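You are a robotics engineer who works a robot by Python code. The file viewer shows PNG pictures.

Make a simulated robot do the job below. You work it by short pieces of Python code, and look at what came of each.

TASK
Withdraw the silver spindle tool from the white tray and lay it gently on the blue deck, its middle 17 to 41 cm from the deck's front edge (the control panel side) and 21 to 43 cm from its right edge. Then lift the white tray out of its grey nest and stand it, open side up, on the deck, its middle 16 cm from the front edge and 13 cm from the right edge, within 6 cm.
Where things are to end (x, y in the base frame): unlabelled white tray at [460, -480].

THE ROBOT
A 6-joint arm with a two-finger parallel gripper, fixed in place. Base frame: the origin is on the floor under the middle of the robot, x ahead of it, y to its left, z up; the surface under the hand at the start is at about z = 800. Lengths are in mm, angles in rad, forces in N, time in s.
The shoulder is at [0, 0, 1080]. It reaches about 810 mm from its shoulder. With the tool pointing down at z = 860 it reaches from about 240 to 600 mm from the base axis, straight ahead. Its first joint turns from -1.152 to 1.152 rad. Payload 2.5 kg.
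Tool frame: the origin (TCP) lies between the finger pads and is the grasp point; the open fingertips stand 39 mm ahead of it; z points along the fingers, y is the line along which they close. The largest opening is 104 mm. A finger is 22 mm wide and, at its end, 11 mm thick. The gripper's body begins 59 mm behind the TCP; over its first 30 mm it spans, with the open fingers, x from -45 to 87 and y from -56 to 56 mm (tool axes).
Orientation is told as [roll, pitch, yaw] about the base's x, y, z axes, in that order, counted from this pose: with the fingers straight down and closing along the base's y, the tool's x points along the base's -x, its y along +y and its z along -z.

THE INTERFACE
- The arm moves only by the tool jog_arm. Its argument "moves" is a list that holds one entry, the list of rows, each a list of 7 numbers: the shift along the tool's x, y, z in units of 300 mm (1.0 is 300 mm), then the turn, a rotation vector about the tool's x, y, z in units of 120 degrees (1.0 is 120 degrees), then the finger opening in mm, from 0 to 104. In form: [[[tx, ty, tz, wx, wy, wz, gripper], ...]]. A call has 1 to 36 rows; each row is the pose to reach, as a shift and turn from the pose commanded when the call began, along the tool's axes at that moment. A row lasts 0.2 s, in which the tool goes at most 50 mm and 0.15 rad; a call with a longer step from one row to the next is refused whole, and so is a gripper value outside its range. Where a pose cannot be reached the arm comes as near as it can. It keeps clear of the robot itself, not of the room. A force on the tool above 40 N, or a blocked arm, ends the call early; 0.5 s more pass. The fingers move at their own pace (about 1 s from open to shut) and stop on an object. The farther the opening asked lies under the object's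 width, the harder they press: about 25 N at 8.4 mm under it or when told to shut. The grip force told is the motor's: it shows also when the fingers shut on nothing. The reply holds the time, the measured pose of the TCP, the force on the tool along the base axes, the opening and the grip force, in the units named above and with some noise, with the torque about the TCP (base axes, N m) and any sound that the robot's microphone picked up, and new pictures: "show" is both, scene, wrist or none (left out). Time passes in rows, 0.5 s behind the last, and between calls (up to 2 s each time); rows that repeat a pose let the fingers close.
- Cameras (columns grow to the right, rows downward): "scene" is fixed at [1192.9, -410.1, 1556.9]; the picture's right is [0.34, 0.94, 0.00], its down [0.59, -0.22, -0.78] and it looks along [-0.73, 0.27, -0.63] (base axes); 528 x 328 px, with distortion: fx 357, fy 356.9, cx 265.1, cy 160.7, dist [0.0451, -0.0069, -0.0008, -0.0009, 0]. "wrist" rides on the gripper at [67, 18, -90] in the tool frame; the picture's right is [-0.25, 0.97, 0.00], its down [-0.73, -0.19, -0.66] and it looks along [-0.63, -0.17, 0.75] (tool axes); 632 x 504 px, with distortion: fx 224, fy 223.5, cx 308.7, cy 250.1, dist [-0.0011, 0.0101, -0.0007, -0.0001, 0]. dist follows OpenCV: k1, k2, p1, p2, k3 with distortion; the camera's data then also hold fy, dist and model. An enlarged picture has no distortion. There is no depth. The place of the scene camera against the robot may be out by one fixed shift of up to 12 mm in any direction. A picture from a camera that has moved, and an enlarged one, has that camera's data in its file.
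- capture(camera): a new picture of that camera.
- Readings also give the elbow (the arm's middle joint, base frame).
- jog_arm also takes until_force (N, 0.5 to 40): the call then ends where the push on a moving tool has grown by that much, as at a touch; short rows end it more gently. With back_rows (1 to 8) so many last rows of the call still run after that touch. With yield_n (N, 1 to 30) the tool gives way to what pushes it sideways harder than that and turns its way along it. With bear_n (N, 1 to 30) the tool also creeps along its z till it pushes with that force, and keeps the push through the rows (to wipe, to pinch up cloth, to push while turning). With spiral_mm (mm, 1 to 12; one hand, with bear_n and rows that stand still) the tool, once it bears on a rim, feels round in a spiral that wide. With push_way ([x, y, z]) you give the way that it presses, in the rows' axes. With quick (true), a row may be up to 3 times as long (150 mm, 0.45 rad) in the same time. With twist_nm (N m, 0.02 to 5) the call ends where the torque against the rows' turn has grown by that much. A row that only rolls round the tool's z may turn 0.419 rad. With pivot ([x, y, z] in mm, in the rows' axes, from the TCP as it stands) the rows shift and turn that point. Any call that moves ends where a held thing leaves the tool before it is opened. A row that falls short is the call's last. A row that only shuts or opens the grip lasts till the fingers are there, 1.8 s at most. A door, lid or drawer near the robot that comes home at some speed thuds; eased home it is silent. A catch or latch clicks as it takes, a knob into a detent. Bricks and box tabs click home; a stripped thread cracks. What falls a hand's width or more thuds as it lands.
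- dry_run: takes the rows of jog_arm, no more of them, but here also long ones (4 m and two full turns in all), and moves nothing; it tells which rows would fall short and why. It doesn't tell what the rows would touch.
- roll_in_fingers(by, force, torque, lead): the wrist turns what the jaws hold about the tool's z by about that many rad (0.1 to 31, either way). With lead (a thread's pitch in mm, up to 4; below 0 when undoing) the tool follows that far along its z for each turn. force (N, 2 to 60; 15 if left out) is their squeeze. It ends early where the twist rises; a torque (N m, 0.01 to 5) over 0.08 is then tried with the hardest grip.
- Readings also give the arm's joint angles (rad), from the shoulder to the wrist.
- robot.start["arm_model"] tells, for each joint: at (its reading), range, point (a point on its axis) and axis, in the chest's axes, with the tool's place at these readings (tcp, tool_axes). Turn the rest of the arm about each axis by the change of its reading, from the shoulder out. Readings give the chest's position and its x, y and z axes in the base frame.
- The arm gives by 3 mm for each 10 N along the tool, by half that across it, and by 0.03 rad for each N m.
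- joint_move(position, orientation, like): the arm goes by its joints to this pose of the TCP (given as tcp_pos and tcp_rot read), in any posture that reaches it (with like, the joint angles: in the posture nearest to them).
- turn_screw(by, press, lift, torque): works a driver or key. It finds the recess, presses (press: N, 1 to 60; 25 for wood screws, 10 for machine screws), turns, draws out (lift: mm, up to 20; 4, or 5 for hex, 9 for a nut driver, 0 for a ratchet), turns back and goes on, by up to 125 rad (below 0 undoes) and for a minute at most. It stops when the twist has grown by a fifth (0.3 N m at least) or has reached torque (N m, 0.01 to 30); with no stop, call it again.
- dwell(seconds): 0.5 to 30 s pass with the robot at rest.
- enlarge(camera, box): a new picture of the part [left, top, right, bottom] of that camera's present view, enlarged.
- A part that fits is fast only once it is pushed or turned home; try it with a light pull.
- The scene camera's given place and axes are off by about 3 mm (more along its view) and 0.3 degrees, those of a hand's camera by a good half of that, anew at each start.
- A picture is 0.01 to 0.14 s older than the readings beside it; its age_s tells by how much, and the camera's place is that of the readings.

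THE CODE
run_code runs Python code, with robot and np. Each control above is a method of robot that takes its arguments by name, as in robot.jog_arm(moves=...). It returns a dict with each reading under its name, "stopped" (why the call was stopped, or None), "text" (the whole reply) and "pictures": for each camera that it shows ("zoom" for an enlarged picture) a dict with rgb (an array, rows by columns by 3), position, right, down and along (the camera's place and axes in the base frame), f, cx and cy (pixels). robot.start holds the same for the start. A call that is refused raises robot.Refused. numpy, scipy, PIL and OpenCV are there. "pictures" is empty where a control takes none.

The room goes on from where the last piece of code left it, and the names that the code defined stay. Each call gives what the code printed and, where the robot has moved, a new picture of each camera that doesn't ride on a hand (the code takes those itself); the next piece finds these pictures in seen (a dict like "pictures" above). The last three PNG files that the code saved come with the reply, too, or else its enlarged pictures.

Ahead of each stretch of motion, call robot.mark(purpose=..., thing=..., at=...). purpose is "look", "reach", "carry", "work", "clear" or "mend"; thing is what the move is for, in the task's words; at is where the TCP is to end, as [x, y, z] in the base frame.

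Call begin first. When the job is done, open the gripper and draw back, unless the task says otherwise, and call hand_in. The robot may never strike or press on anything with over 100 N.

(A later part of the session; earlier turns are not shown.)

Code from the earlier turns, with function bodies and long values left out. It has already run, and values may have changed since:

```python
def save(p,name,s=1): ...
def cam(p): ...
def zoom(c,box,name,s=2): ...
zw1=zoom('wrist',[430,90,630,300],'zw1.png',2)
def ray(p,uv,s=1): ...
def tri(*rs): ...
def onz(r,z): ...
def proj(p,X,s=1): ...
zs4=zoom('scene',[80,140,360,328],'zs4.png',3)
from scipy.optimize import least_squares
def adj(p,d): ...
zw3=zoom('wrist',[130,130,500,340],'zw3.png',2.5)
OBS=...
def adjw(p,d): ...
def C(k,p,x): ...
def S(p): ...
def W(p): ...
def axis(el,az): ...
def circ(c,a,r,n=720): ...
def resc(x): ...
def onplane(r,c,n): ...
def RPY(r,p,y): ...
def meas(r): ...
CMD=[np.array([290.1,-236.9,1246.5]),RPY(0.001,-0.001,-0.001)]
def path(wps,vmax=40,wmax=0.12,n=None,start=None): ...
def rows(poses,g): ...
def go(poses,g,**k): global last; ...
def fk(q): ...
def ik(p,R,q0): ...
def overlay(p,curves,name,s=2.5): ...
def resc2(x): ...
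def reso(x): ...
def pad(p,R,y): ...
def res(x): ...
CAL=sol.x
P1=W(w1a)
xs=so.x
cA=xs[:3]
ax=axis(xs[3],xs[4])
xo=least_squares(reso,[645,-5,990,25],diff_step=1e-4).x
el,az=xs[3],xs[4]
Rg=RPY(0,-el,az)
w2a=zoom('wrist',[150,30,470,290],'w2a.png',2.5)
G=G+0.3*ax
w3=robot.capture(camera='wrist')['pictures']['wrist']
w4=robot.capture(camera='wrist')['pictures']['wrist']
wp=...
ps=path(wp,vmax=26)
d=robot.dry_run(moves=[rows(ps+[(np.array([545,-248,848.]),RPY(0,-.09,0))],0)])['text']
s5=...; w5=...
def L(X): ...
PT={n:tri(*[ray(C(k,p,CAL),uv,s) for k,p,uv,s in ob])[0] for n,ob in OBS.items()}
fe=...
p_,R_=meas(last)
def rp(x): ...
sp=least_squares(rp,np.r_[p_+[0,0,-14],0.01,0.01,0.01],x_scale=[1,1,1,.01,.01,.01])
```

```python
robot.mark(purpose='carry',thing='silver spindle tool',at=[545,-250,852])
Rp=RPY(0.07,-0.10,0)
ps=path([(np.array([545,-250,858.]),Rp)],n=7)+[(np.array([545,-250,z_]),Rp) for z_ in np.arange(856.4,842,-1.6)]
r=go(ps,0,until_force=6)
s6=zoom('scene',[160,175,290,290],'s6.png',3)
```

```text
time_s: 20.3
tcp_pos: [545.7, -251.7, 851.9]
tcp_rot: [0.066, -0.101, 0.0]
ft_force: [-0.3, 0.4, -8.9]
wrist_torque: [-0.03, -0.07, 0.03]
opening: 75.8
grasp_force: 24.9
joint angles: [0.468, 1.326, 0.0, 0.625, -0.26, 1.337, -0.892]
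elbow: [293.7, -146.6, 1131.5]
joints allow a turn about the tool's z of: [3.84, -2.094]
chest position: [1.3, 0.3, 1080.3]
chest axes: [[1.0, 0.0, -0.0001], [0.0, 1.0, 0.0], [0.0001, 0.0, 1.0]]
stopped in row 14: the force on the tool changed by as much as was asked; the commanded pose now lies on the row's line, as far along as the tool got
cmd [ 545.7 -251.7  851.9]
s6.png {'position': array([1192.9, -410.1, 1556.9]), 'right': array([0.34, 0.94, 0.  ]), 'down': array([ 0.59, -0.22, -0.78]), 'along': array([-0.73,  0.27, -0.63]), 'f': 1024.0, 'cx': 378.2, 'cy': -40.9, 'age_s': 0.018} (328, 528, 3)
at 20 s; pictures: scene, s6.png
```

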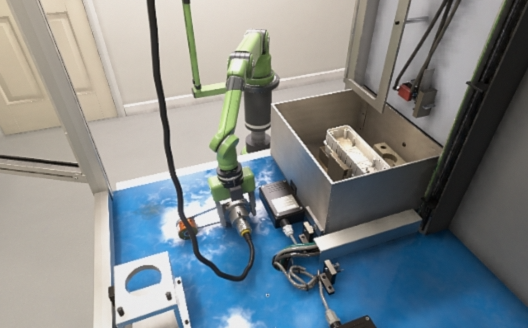

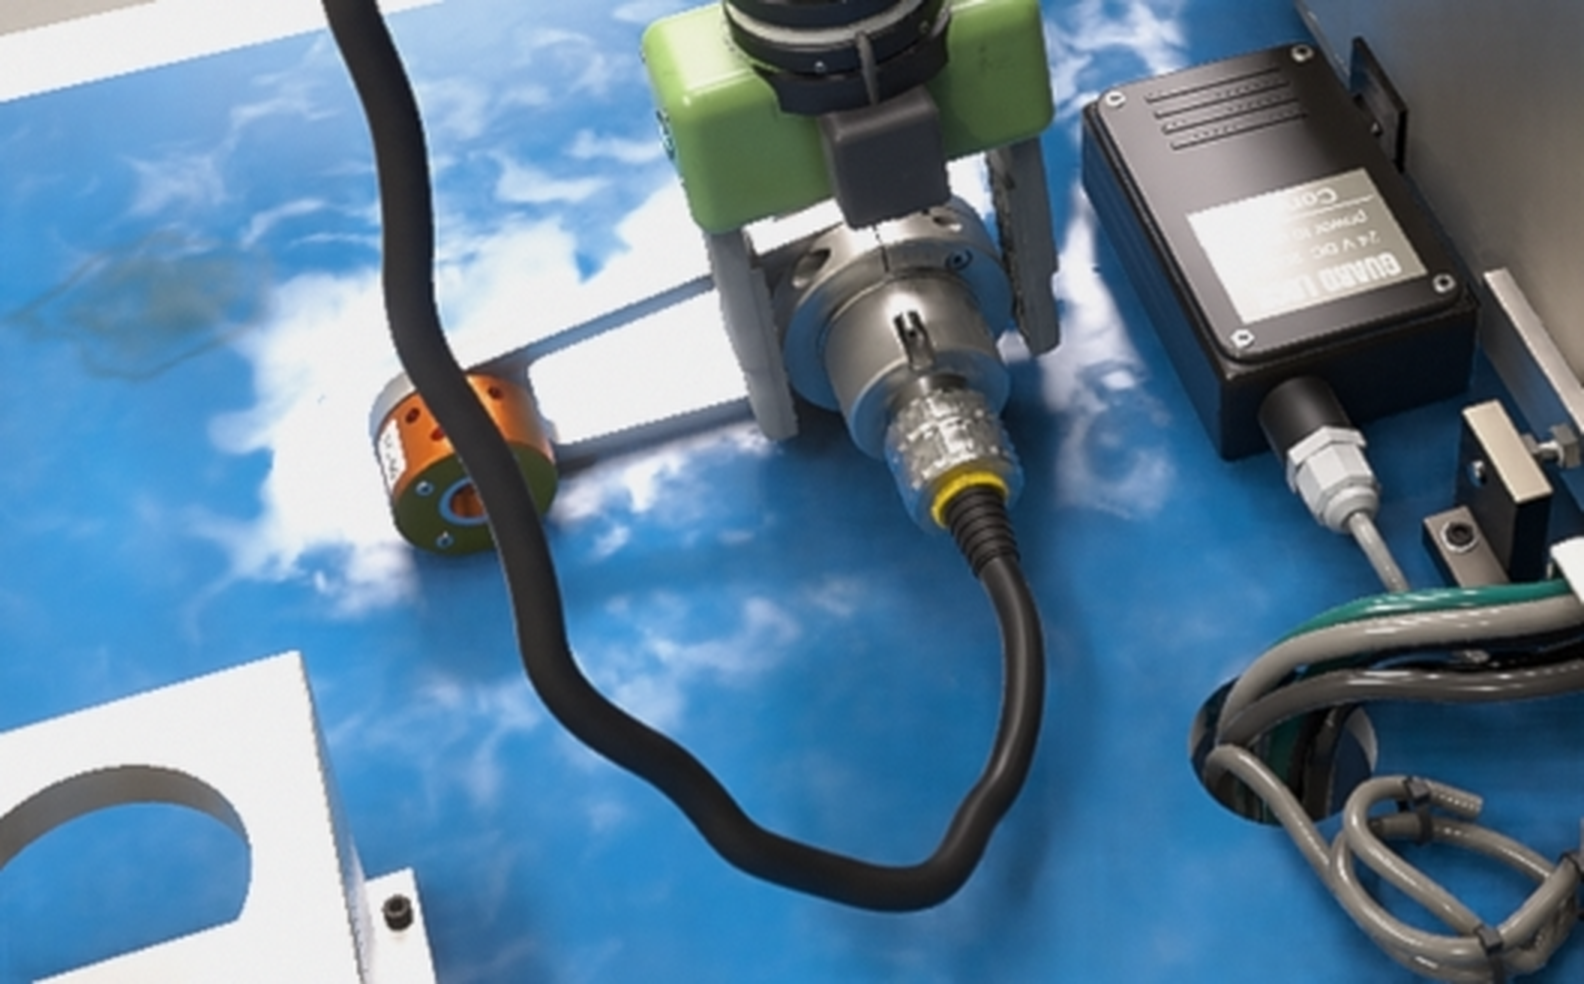

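```python
CMD[0]=np.array([545,-250,852.]);CMD[1]=Rp
pz=lambda z_:(np.array([545,-250,z_]),Rp)
r=go([pz(850.7),pz(849.5)],0)
if r['ft_force'][2]>-4.5:
    robot.mark(purpose='clear',thing='silver spindle tool',at=[535,-252,930])
    r=go([pz(849.5)],96)
s7=zoom('scene',[160,175,290,290],'s7.png',3)
t1=zoom('scene',[312,118,408,178],'t1.png',3)
```

```text
time_s: 20.9
tcp_pos: [545.4, -252.1, 851.2]
tcp_rot: [0.067, -0.104, 0.0]
ft_force: [0.3, 1.1, -4.0]
wrist_torque: [-0.05, -0.14, 0.04]
opening: 75.8
grasp_force: 25.1
joint angles: [0.468, 1.325, 0.0, 0.63, -0.257, 1.328, -0.892]
elbow: [292.9, -147.7, 1134.9]
joints allow a turn about the tool's z of: [3.84, -2.094]
chest position: [1.3, 0.3, 1080.3]
chest axes: [[1.0, 0.0, -0.0001], [0.0, 1.0, 0.0], [0.0001, 0.0, 1.0]]
cmd [ 545.  -250.   849.5]
time_s: 22.8
tcp_pos: [546.1, -250.3, 850.3]
tcp_rot: [0.071, -0.102, 0.001]
ft_force: [0.9, -0.1, 0.5]
mean force: [0.34, -0.24, -0.75]
wrist_torque: [-0.04, 0.01, 0.07]
opening: 95.8
grasp_force: 0.0
joint angles: [0.469, 1.332, 0.0, 0.616, -0.26, 1.347, -0.899]
elbow: [290.5, -147.0, 1129.2]
joints allow a turn about the tool's z of: [3.84, -2.094]
chest position: [1.2, 0.3, 1080.3]
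chest axes: [[1.0, 0.0, 0.0], [0.0, 1.0, 0.0], [0.0, 0.0, 1.0]]
cmd [ 545.  -250.   849.5]
s7.png {'position': array([1192.9, -410.1, 1556.9]), 'right': array([0.34, 0.94, 0.  ]), 'down': array([ 0.59, -0.22, -0.78]), 'along': array([-0.73,  0.27, -0.63]), 'f': 1024.0, 'cx': 378.2, 'cy': -40.9, 'age_s': 0.033} (328, 528, 3)
t1.png {'position': array([1192.9, -410.1, 1556.9]), 'right': array([0.34, 0.94, 0.  ]), 'down': array([ 0.59, -0.22, -0.78]), 'along': array([-0.73,  0.27, -0.63]), 'f': 1955.3, 'cx': -253.5, 'cy': 233.7, 'age_s': 0.033} (328, 528, 3)
at 23 s; pictures: scene, s7.png, t1.png
```

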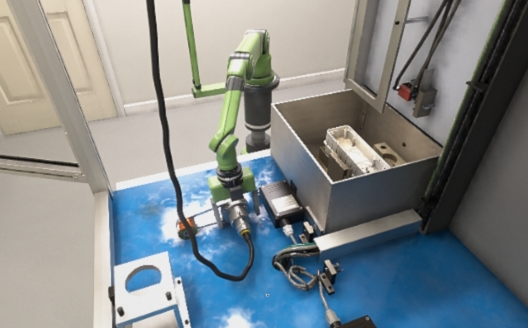

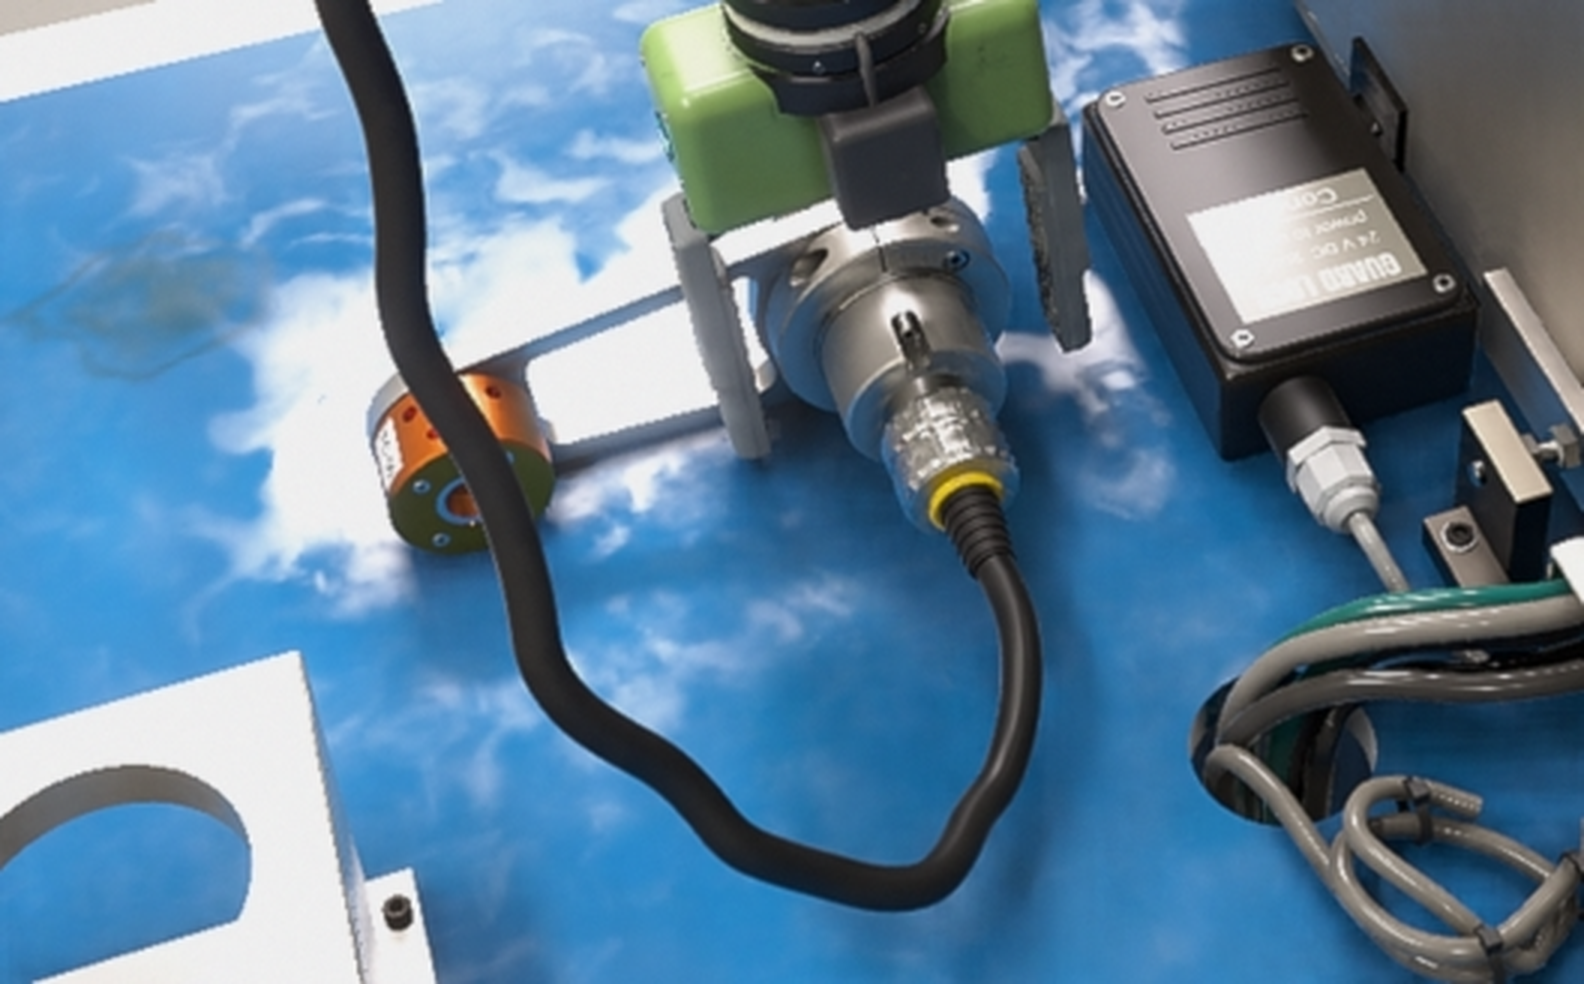

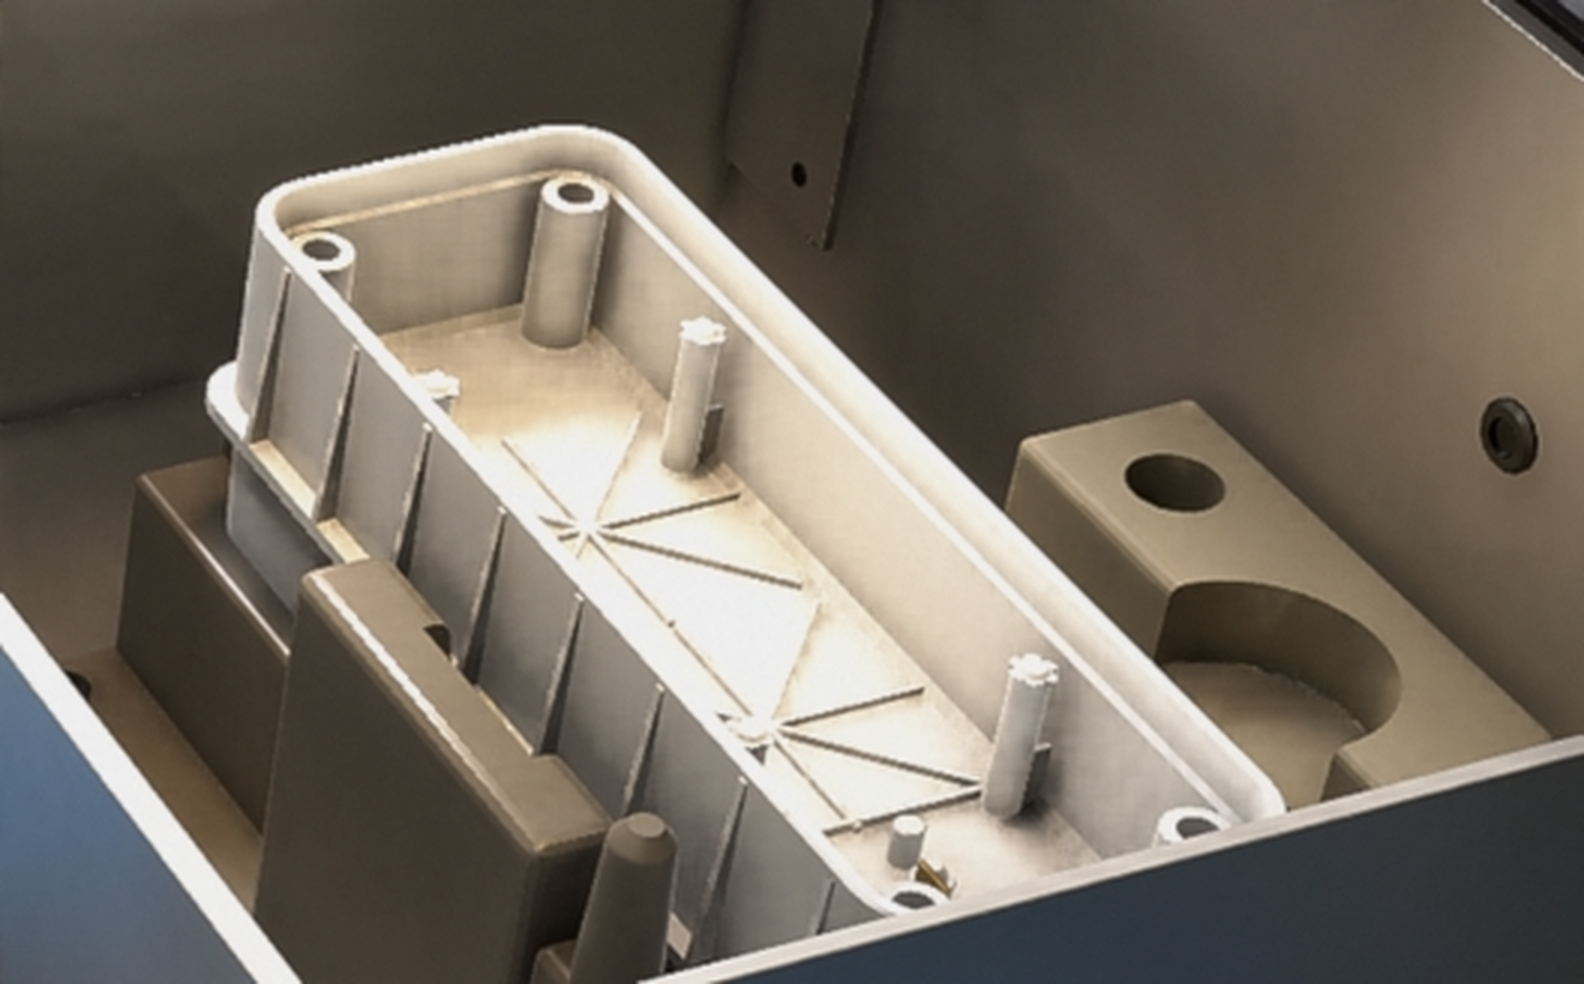

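```python
T=S(t1); Z1=W(zw1)
for n,uv,z_ in [('bossA',(322,248),941),('bossB',(575,193),941),('bossC',(914,901),941),('bossD',(1193,827),941),('rimR1',(290,275),947),('rimR2',(580,600),947),('rimR3',(835,880),947),('rimL1',(640,152),947),('rimL2',(1000,510),947),('rimL3',(1270,780),947),('rimF',(420,151),947)]: print(n,onz(ray(T,uv,3),z_))
for n,a,b in [('block front corner',ray(T,(303,577),3),ray(Z1,(527,462),2)),('block back corner',ray(T,(532,853),3),ray(P1,(480,418),2.5)),('block back inner',ray(T,(610,830),3),ray(P1,(572,410),2.5)),
  ('nest top corner',ray(T,(140,476),3),ray(Z1,(567,182),2)),('nest base',ray(T,(117,648),3),ray(Z1,(508,160),2)),('pin',ray(T,(645,826),3),ray(P1,(561,549),2.5)),
  ('rib1 foot',ray(T,(250,445),3),ray(Z1,(598,306),2)),('rib1 top',ray(T,(288,272),3),ray(Z1,(667,336),2)),('rib2 foot',ray(T,(319,520),3),ray(Z1,(584,368),2)),('rib2 top',ray(T,(357,346),3),ray(Z1,(650,400),2)),
  ('left block',ray(T,(1190,402),3),ray(Z1,(1068,267),2)),('left block2',ray(T,(1024,440),3),ray(Z1,(955,295),2))]: print(n,*tri(a,b))
for uv in [(288,272),(357,346),(428,426),(503,510),(581,596),(661,686),(744,780),(832,880)]: print('rib',onplane(ray(T,uv,3),np.array([0,71.,0]),np.array([0,1.,0])))
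# rim height: intersect the planes spanned by one rim edge in two views
def edge(pa,sa,a1,a2,pb,sb,b):
    o,d1=ray(pa,a1,sa);_,d2=ray(pa,a2,sa); return onplane(ray(pb,b,sb),o,np.cross(d1,d2))
print('rim left outer',edge(T,3,(640,152),(1270,780),P1,2.5,(1117,50)),edge(T,3,(640,152),(1270,780),P1,2.5,(1080,440)))
# rail at the deck's right
print('rail foot',onz(ray(W(zw3),(218,345),2.5),800),onz(ray(W(zw3),(340,535),2.5),800),onz(ray(S(zs4),(228,400),3),800),onz(ray(S(zs4),(238,640),3),800))
print('rail top',edge(S(zs4),3,(203,300),(222,740),W(zw3),2.5,(250,480)),edge(S(zs4),3,(133,300),(134,900),W(zw3),2.5,(220,525)))
print('post foot',onz(ray(W(zw3),(172,262),2.5),800),'front edge',onz(ray(W(zw3),(600,115),2.5),800))
```

```text
bossA [430.71  83.28 941.  ]
bossB [431.03 135.9  941.  ]
bossC [625.82  83.41 941.  ]
bossD [625.72 135.67 941.  ]
rimR1 [443.87  68.9  947.  ]
rimR2 [545.62  68.91 947.  ]
rimR3 [622.74  69.68 947.  ]
rimL1 [430.85 148.78 947.  ]
rimL2 [548.58 148.96 947.  ]
rimL3 [625.67 148.86 947.  ]
rimF [416.37 110.72 947.  ]
block front corner [495.74  46.24 921.4 ] [0.7, 0.7]
block back corner [575.18  46.77 921.51] [0.1, 0.1]
block back inner [575.45  62.34 922.2 ] [1.0, 1.0]
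nest top corner [404.26  66.28 874.68] [0.4, 0.4]
nest base [405.1   65.43 833.52] [0.2, 0.2]
pin [590.28  56.63 936.37] [0.1, 0.1]
rib1 foot [441.36  66.94 907.9 ] [0.1, 0.1]
rib1 top [440.56  70.01 944.79] [0.6, 0.6]
rib2 foot [466.37  67.63 908.02] [0.0, 0.0]
rib2 top [465.18  70.7  944.7 ] [0.5, 0.5]
left block [478.01 248.21 896.52] [0.4, 0.4]
left block2 [478.62 210.49 897.22] [0.8, 0.8]
rib [439.76  71.   944.49]
rib [465.34  71.   945.12]
rib [490.89  71.   945.03]
rib [516.89  71.   945.03]
rib [542.85  71.   945.27]
rib [568.56  71.   945.2 ]
rib [594.26  71.   945.02]
rib [620.46  71.   944.78]
rim left outer [530.29 148.57 947.26] [579.95 149.29 946.52]
rail foot [ 343.97 -568.43  800.  ] [ 472.52 -568.61  800.  ] [ 405.44 -571.21  800.  ] [ 566.06 -572.43  800.  ]
rail top [ 407.32 -572.14  841.17] [ 428.87 -607.15  841.06]
post foot [ 298.83 -564.61  800.  ] front edge [ 293.15 -319.17  800.  ]
at 23 s; pictures: none, as the robot has not moved
```

```python
print('left cheek',tri(ray(P1,(1155,452),2.5),ray(W(w2a),(990,246),2.5),ray(W(w3),(733,183),2),ray(W(w4),(712,107),2)))
Rt=RPY(0,-.52,0); Gt=np.array([515,109.3,965.5])
yawp=-0.14; Rq=RPY(0,-.52,yawp)
Q=np.array([460,-480,0])-13.3*np.array([np.cos(yawp),np.sin(yawp),0])+[0,0,965.5-875+800]
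plan=[(np.array([545,-252,925.]),RPY(.05,-.12,0)),(np.array([512,-200,1045.]),RPY(0,-.3,0)),(np.array([492,-70,1082.]),RPY(0,-.43,0)),(np.array([492,62,1058.]),Rt),(Gt+[-8,0,34],Rt),(Gt,Rt),(Gt+[-15,0,165],Rt),(np.array([450,-200,1125.]),RPY(0,-.52,-.07)),(Q+[-5,12,110],Rq),(Q,Rq),(Q-[0,0,12],Rq)]
print(robot.dry_run(moves=[rows(plan,100)])['text'])
q=np.array(last['joint angles'])
for p,R in plan:
    q,e=ik(p,R,q); print(p,q,round(e,1),fk(q)[2][3],fk(q)[2][5])
```

```text
left cheek (array([599.59, 169.88, 923.11]), [0.7, 1.1, 1.2, 0.7])
every row is in reach
[ 545. -252.  925.] [ 0.47  1.18 -0.    0.67 -0.3   1.43 -0.91] 0.0 [ 281.69 -142.12 1180.36] [ 520.1  -262.48 1131.74]
[ 512. -200. 1045.] [ 0.42  0.69 -0.    1.25 -0.14  1.09 -0.79] 0.0 [ 211.4   -93.86 1316.89] [ 450.41 -200.07 1244.2 ]
[ 492.  -70. 1082.] [ 0.17  0.42  0.    1.63 -0.09  0.78 -0.45] 0.0 [ 156.13  -26.97 1370.71] [ 405.12  -70.07 1271.54]
[ 492.   62. 1058.] [-0.16  0.41 -0.    1.77 -0.31  0.52  0.17] 0.0 [ 154.62   24.69 1371.72] [ 388.46   61.94 1238.97]
[507.  109.3 999.5] [-0.26  0.57 -0.    1.75 -0.49  0.4   0.5 ] 0.0 [ 193.77   52.51 1343.27] [ 403.47  109.25 1180.48]
[515.  109.3 965.5] [-0.26  0.65 -0.    1.74 -0.57  0.32  0.62] 0.0 [ 214.43   56.98 1325.74] [ 411.47  109.25 1146.48]
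[ 500.   109.3 1130.5] [-0.27  0.38 -0.    1.53 -0.42  0.85  0.16] 0.0 [ 142.32   39.25 1376.34] [ 396.46  109.24 1311.47]
[ 450. -200. 1125.] [ 0.51  0.34 -0.    1.61  0.1   0.85 -0.85] 0.0 [ 118.91  -66.11 1381.84] [ 346.67 -192.82 1305.95]
[ 441.83 -466.14 1000.5 ] [ 0.93  1.03 -0.    0.8   0.13  1.14 -1.29] 0.0 [ 178.47 -237.6  1225.98] [ 339.25 -451.74 1181.45]
[ 446.83 -478.14  890.5 ] [ 0.93  1.24 -0.    0.76  0.25  0.96 -1.34] 0.0 [ 191.44 -257.84 1160.56] [ 344.25 -463.74 1071.45]
[ 446.83 -478.14  878.5 ] [ 0.93  1.26 -0.    0.76  0.27  0.94 -1.34] 0.0 [ 192.46 -259.22 1153.36] [ 344.25 -463.74 1059.45]
at 23 s; pictures: scene
```

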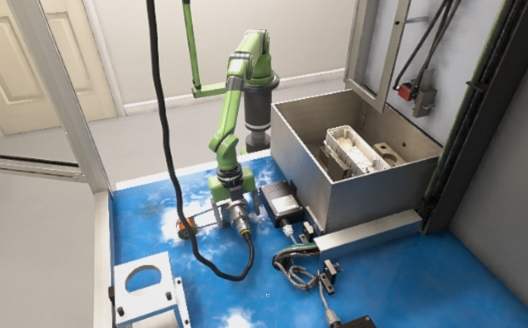

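```python
Rt=RPY(0,-.44,0); Gt=np.array([518,109.0,967.])
robot.mark(purpose='clear',thing='silver spindle tool',at=[545,-254,925])
full=path([(np.array([545.5,-254,925.]),RPY(.06,-.11,0)),(np.array([515,-205,1045.]),RPY(0,-.27,0)),(np.array([496,-70,1084.]),RPY(0,-.38,0)),(np.array([498,60,1062.]),Rt),(Gt+[-5,0,30],Rt)],vmax=36)
print(len(full)); print(np.array([p for p,_ in full]))
robot.mark(purpose='reach',thing='white tray',at=[float(v) for v in Gt])
r=go(full,[96]*6+[101]*(len(full)-6))
w6=robot.capture(camera='wrist')['pictures']['wrist']
p_,R_=meas(r)
rim=[(416.4,69.3,947),(640,69.3,947),(640,149.3,947),(416.4,149.3,947)]
def seg(a,b): return np.linspace(a,b,30)
overlay(W(w6),[(seg((480,69.3,947),rim[1]),(255,0,0)),(seg(rim[1],rim[2]),(255,0,0)),(seg(rim[2],(480,149.3,947)),(255,0,0)),(pad(Gt,Rt,-50),(0,255,255)),(pad(Gt,Rt,50),(0,255,255))],'ov.png',2)
s8=zoom('scene',[305,80,425,180],'s8.png',3)
```

```text
18
[[ 545.2  -251.56  861.34]
 [ 545.42 -253.38  885.14]
 [ 545.5  -254.    920.96]
 [ 542.29 -250.24  956.29]
 [ 534.3  -239.98  989.62]
 [ 524.3  -224.9  1020.49]
 [ 514.34 -202.87 1046.63]
 [ 507.05 -171.9  1062.9 ]
 [ 501.48 -138.31 1073.96]
 [ 497.55 -103.49 1081.26]
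 [ 496.    -67.85 1083.99]
 [ 496.16  -32.1  1081.96]
 [ 496.57    3.37 1077.01]
 [ 497.29   38.3  1069.18]
 [ 499.13   71.01 1055.38]
 [ 505.41   93.23 1028.23]
 [ 510.43  104.2  1007.63]
 [ 513.    109.    997.  ]]
time_s: 27.4
tcp_pos: [513.3, 109.0, 995.8]
tcp_rot: [-0.001, -0.441, -0.001]
ft_force: [-0.2, -0.1, 0.5]
wrist_torque: [0.0, 0.0, -0.01]
opening: 100.4
grasp_force: 0.0
joint angles: [-0.251, 0.611, 0.0, 1.646, -0.377, 0.543, 0.305]
elbow: [204.6, 51.0, 1334.4]
joints allow a turn about the tool's z of: [2.618, -3.316]
chest position: [1.2, 0.3, 1080.3]
chest axes: [[1.0, 0.0, 0.0], [0.0, 1.0, 0.0], [0.0, 0.0, 1.0]]
cmd [513. 109. 997.]
s8.png {'position': array([1192.9, -410.1, 1556.9]), 'right': array([0.34, 0.94, 0.  ]), 'down': array([ 0.59, -0.22, -0.78]), 'along': array([-0.73,  0.27, -0.63]), 'f': 1175.1, 'cx': -62.9, 'cy': 264.7, 'age_s': 0.038} (328, 528, 3)
at 27 s; pictures: scene, ov.png, s8.png
```

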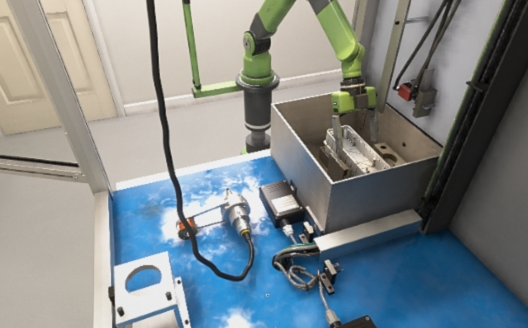

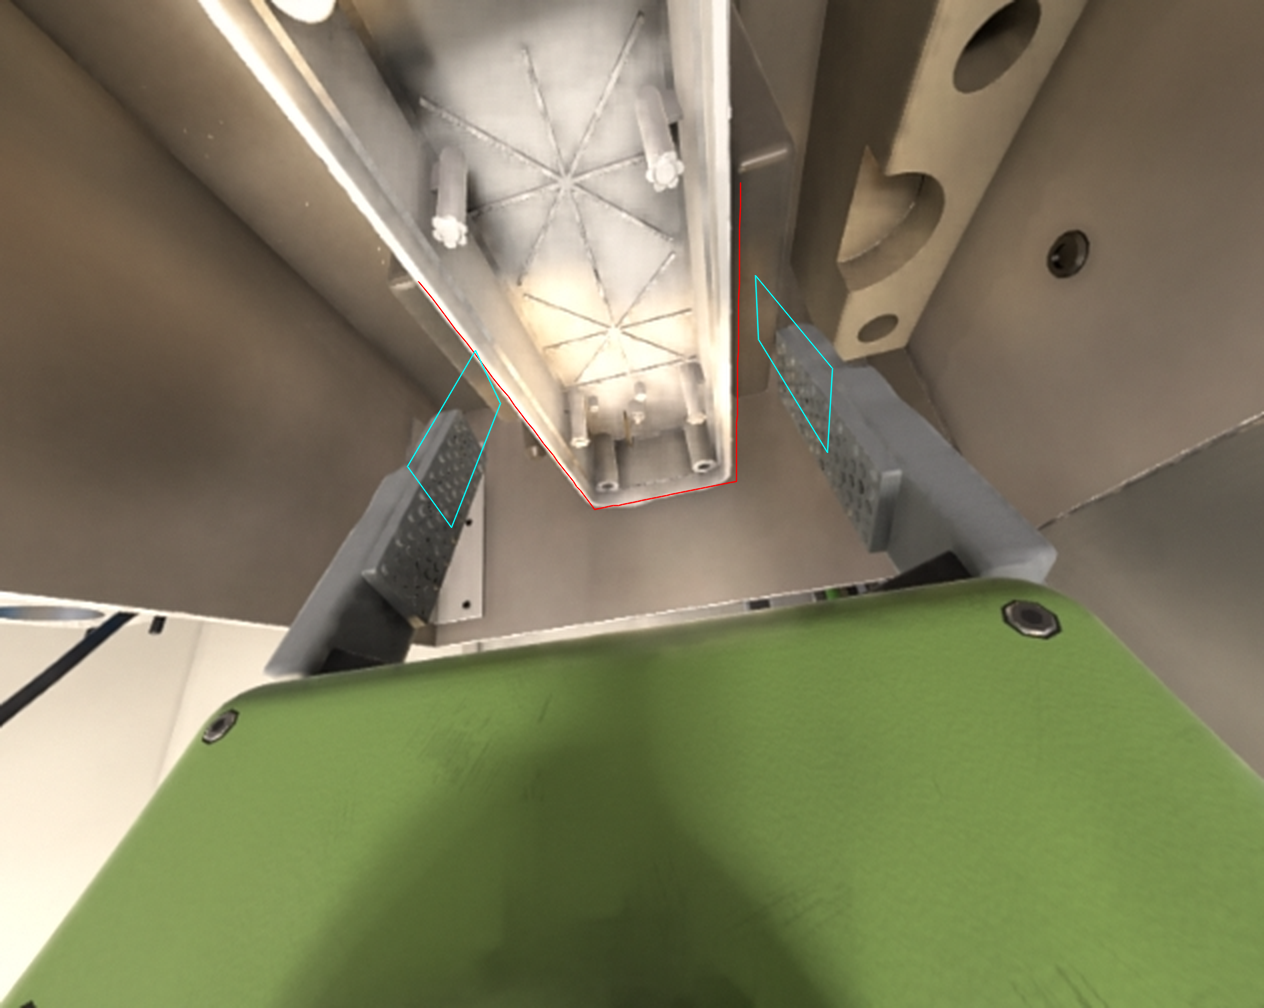

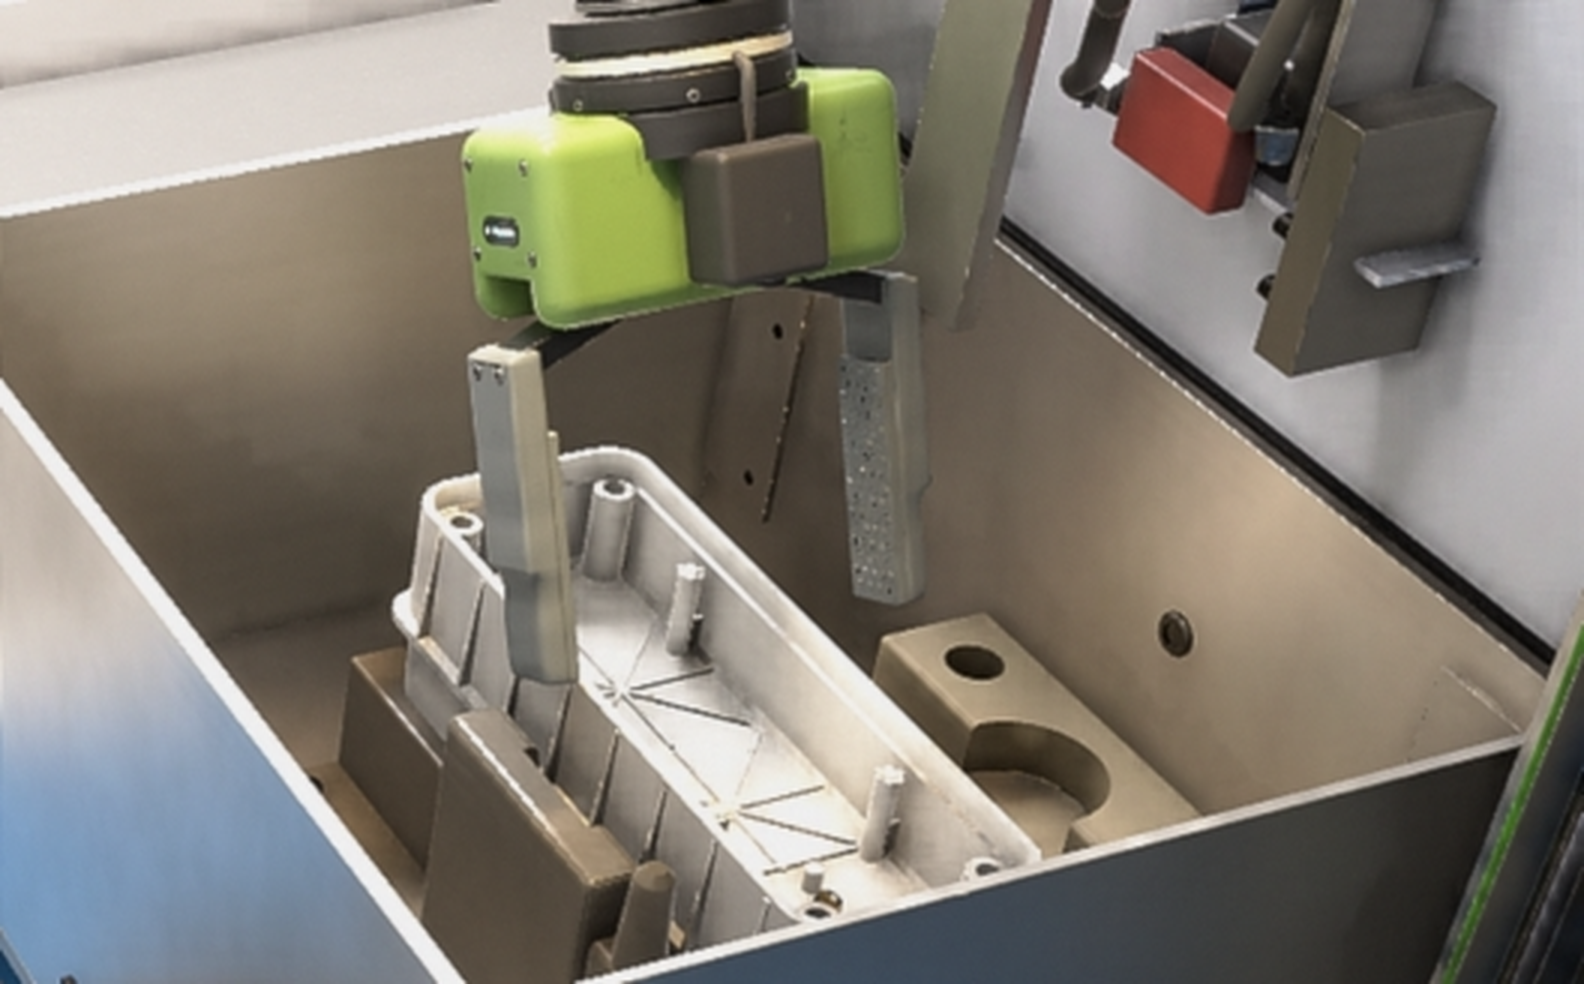

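```python
X,e=tri(ray(W(w6),(664,170),2),ray(S(s8),(690,571),3),ray(W(zw1),(829,380),2)); print(X,e)
print(tri(ray(W(w6),(449,230),2),ray(T,(435,380),3)),tri(ray(W(w6),(390,288),2),ray(T,(303,577),3)))
Gt=np.array([517.5,108.2,968.+float(np.clip(X[2]-940,0,3))]); print(Gt)
robot.mark(purpose='reach',thing='white tray',at=[float(v) for v in Gt])
r=go(path([(Gt,Rt)],n=4),101,until_force=4)
if r['stopped'] is None: r=go([(Gt,Rt)],0)
w7=robot.capture(camera='wrist')['pictures']['wrist']; save(w7,'w7.png',2)
s9=zoom('scene',[305,95,415,180],'s9.png',3)
```

```text
[476.3  134.64 940.82] [1.0, 0.6, 0.8]
(array([474.32,  81.68, 941.16]), [0.5, 0.5]) (array([496.32,  46.11, 922.43]), [0.3, 0.3])
[517.5  108.2  968.82]
time_s: 29.0
tcp_pos: [517.8, 106.6, 968.5]
tcp_rot: [-0.001, -0.441, -0.001]
ft_force: [-0.1, 0.8, -0.1]
wrist_torque: [0.0, 0.03, 0.01]
opening: 100.4
grasp_force: 0.1
joint angles: [-0.244, 0.668, 0.0, 1.655, -0.387, 0.466, 0.356]
elbow: [219.6, 55.7, 1319.8]
joints allow a turn about the tool's z of: [2.618, -3.316]
chest position: [1.2, 0.3, 1080.3]
chest axes: [[1.0, 0.0, 0.0], [0.0, 1.0, 0.0], [0.0, 0.0, 1.0]]
cmd [517.5  108.2  968.82]
time_s: 30.2
tcp_pos: [517.9, 106.5, 968.5]
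tcp_rot: [0.001, -0.441, -0.003]
ft_force: [1.2, -0.1, -0.2]
mean force: [0.45, 0.1, 0.2]
wrist_torque: [-0.03, -0.02, -0.03]
opening: 80.3
grasp_force: 25.0
joint angles: [-0.244, 0.668, 0.0, 1.655, -0.384, 0.464, 0.353]
elbow: [219.6, 55.7, 1319.8]
joints allow a turn about the tool's z of: [2.618, -3.316]
chest position: [1.2, 0.3, 1080.3]
chest axes: [[1.0, 0.0, 0.0], [0.0, 1.0, 0.0], [0.0, 0.0, 1.0]]
cmd [517.5  108.2  968.82]
s9.png {'position': array([1192.9, -410.1, 1556.9]), 'right': array([0.34, 0.94, 0.  ]), 'down': array([ 0.59, -0.22, -0.78]), 'along': array([-0.73,  0.27, -0.63]), 'f': 1381.3, 'cx': -101.3, 'cy': 253.5, 'age_s': 0.027} (328, 528, 3)
at 30 s; pictures: scene, w7.png, s9.png
```

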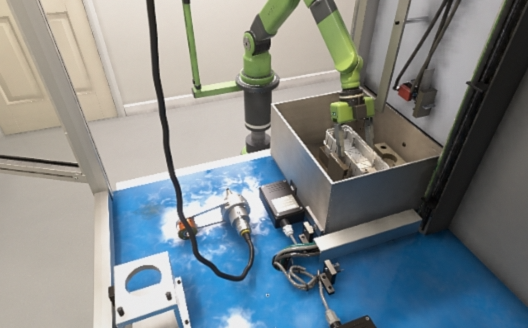

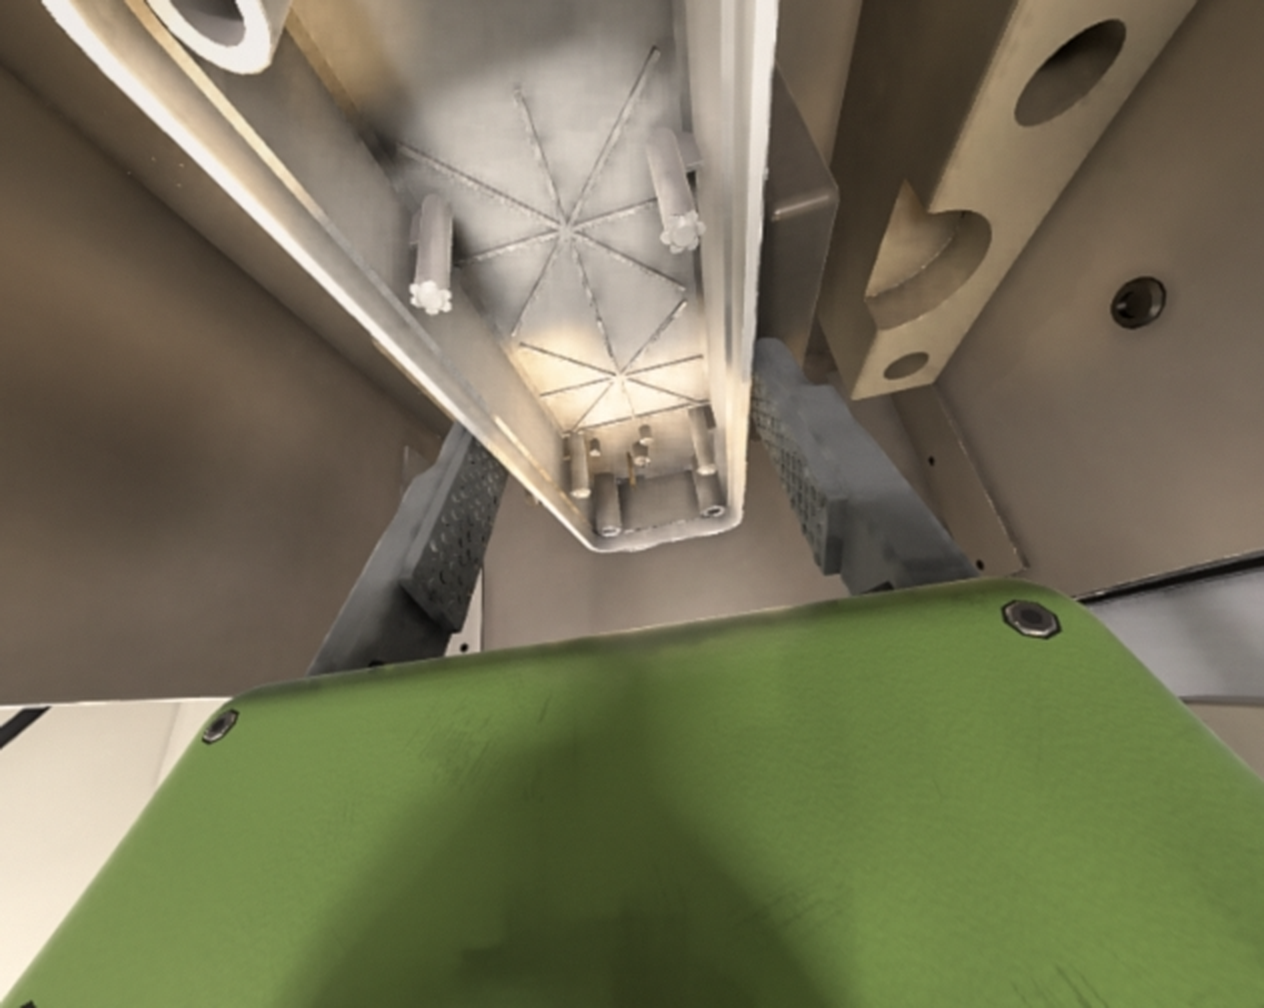

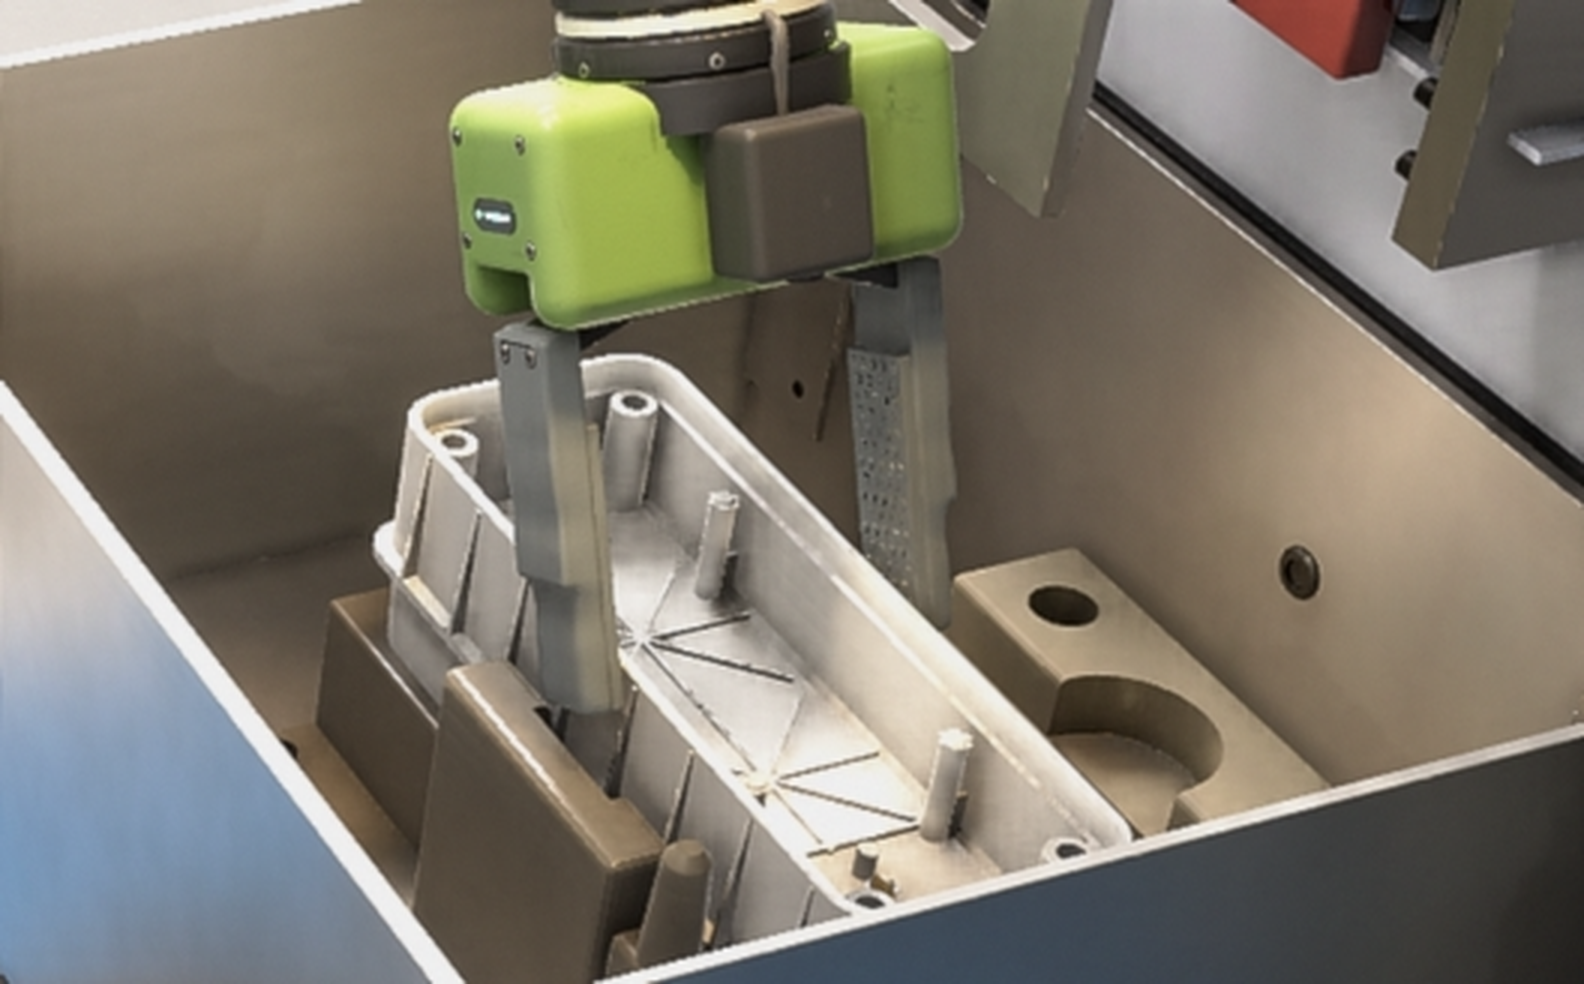

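```python
yawp=-0.16; Rq=RPY(0,-.44,yawp)
Q=np.array([460,-480,0])-10.5*np.array([np.cos(yawp),np.sin(yawp),0])+[0,0,968.5-875+800]
robot.mark(purpose='carry',thing='white tray',at=[float(v) for v in Q])
r=go(path([(Gt+[0,0,72],Rt)],n=7),0,until_force=12)
w8=robot.capture(camera='wrist')['pictures']['wrist']; save(w8,'w8.png',2)
s10=zoom('scene',[305,85,415,180],'s10.png',3)
sc2=robot.capture(camera='scene')['pictures']['scene']; save(sc2,'sc2.png',3)
```

```text
time_s: 33.5
tcp_pos: [517.9, 107.9, 1040.8]
tcp_rot: [0.001, -0.439, -0.003]
ft_force: [0.2, 0.4, -2.5]
wrist_torque: [0.01, 0.05, 0.02]
opening: 80.3
grasp_force: 24.8
joint angles: [-0.246, 0.555, 0.0, 1.562, -0.363, 0.703, 0.195]
elbow: [191.7, 46.9, 1344.7]
joints allow a turn about the tool's z of: [2.793, -3.142]
chest position: [1.2, 0.3, 1080.3]
chest axes: [[1.0, 0.0, 0.0], [0.0, 1.0, 0.0], [0.0, 0.0, 1.0]]
cmd [ 517.5   108.2  1040.82]
s10.png {'position': array([1192.9, -410.1, 1556.9]), 'right': array([0.34, 0.94, 0.  ]), 'down': array([ 0.59, -0.22, -0.78]), 'along': array([-0.73,  0.27, -0.63]), 'f': 1236.3, 'cx': -63.0, 'cy': 261.3, 'age_s': 0.038} (328, 528, 3)
at 33 s; pictures: scene, w8.png, s10.png, sc2.png
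```

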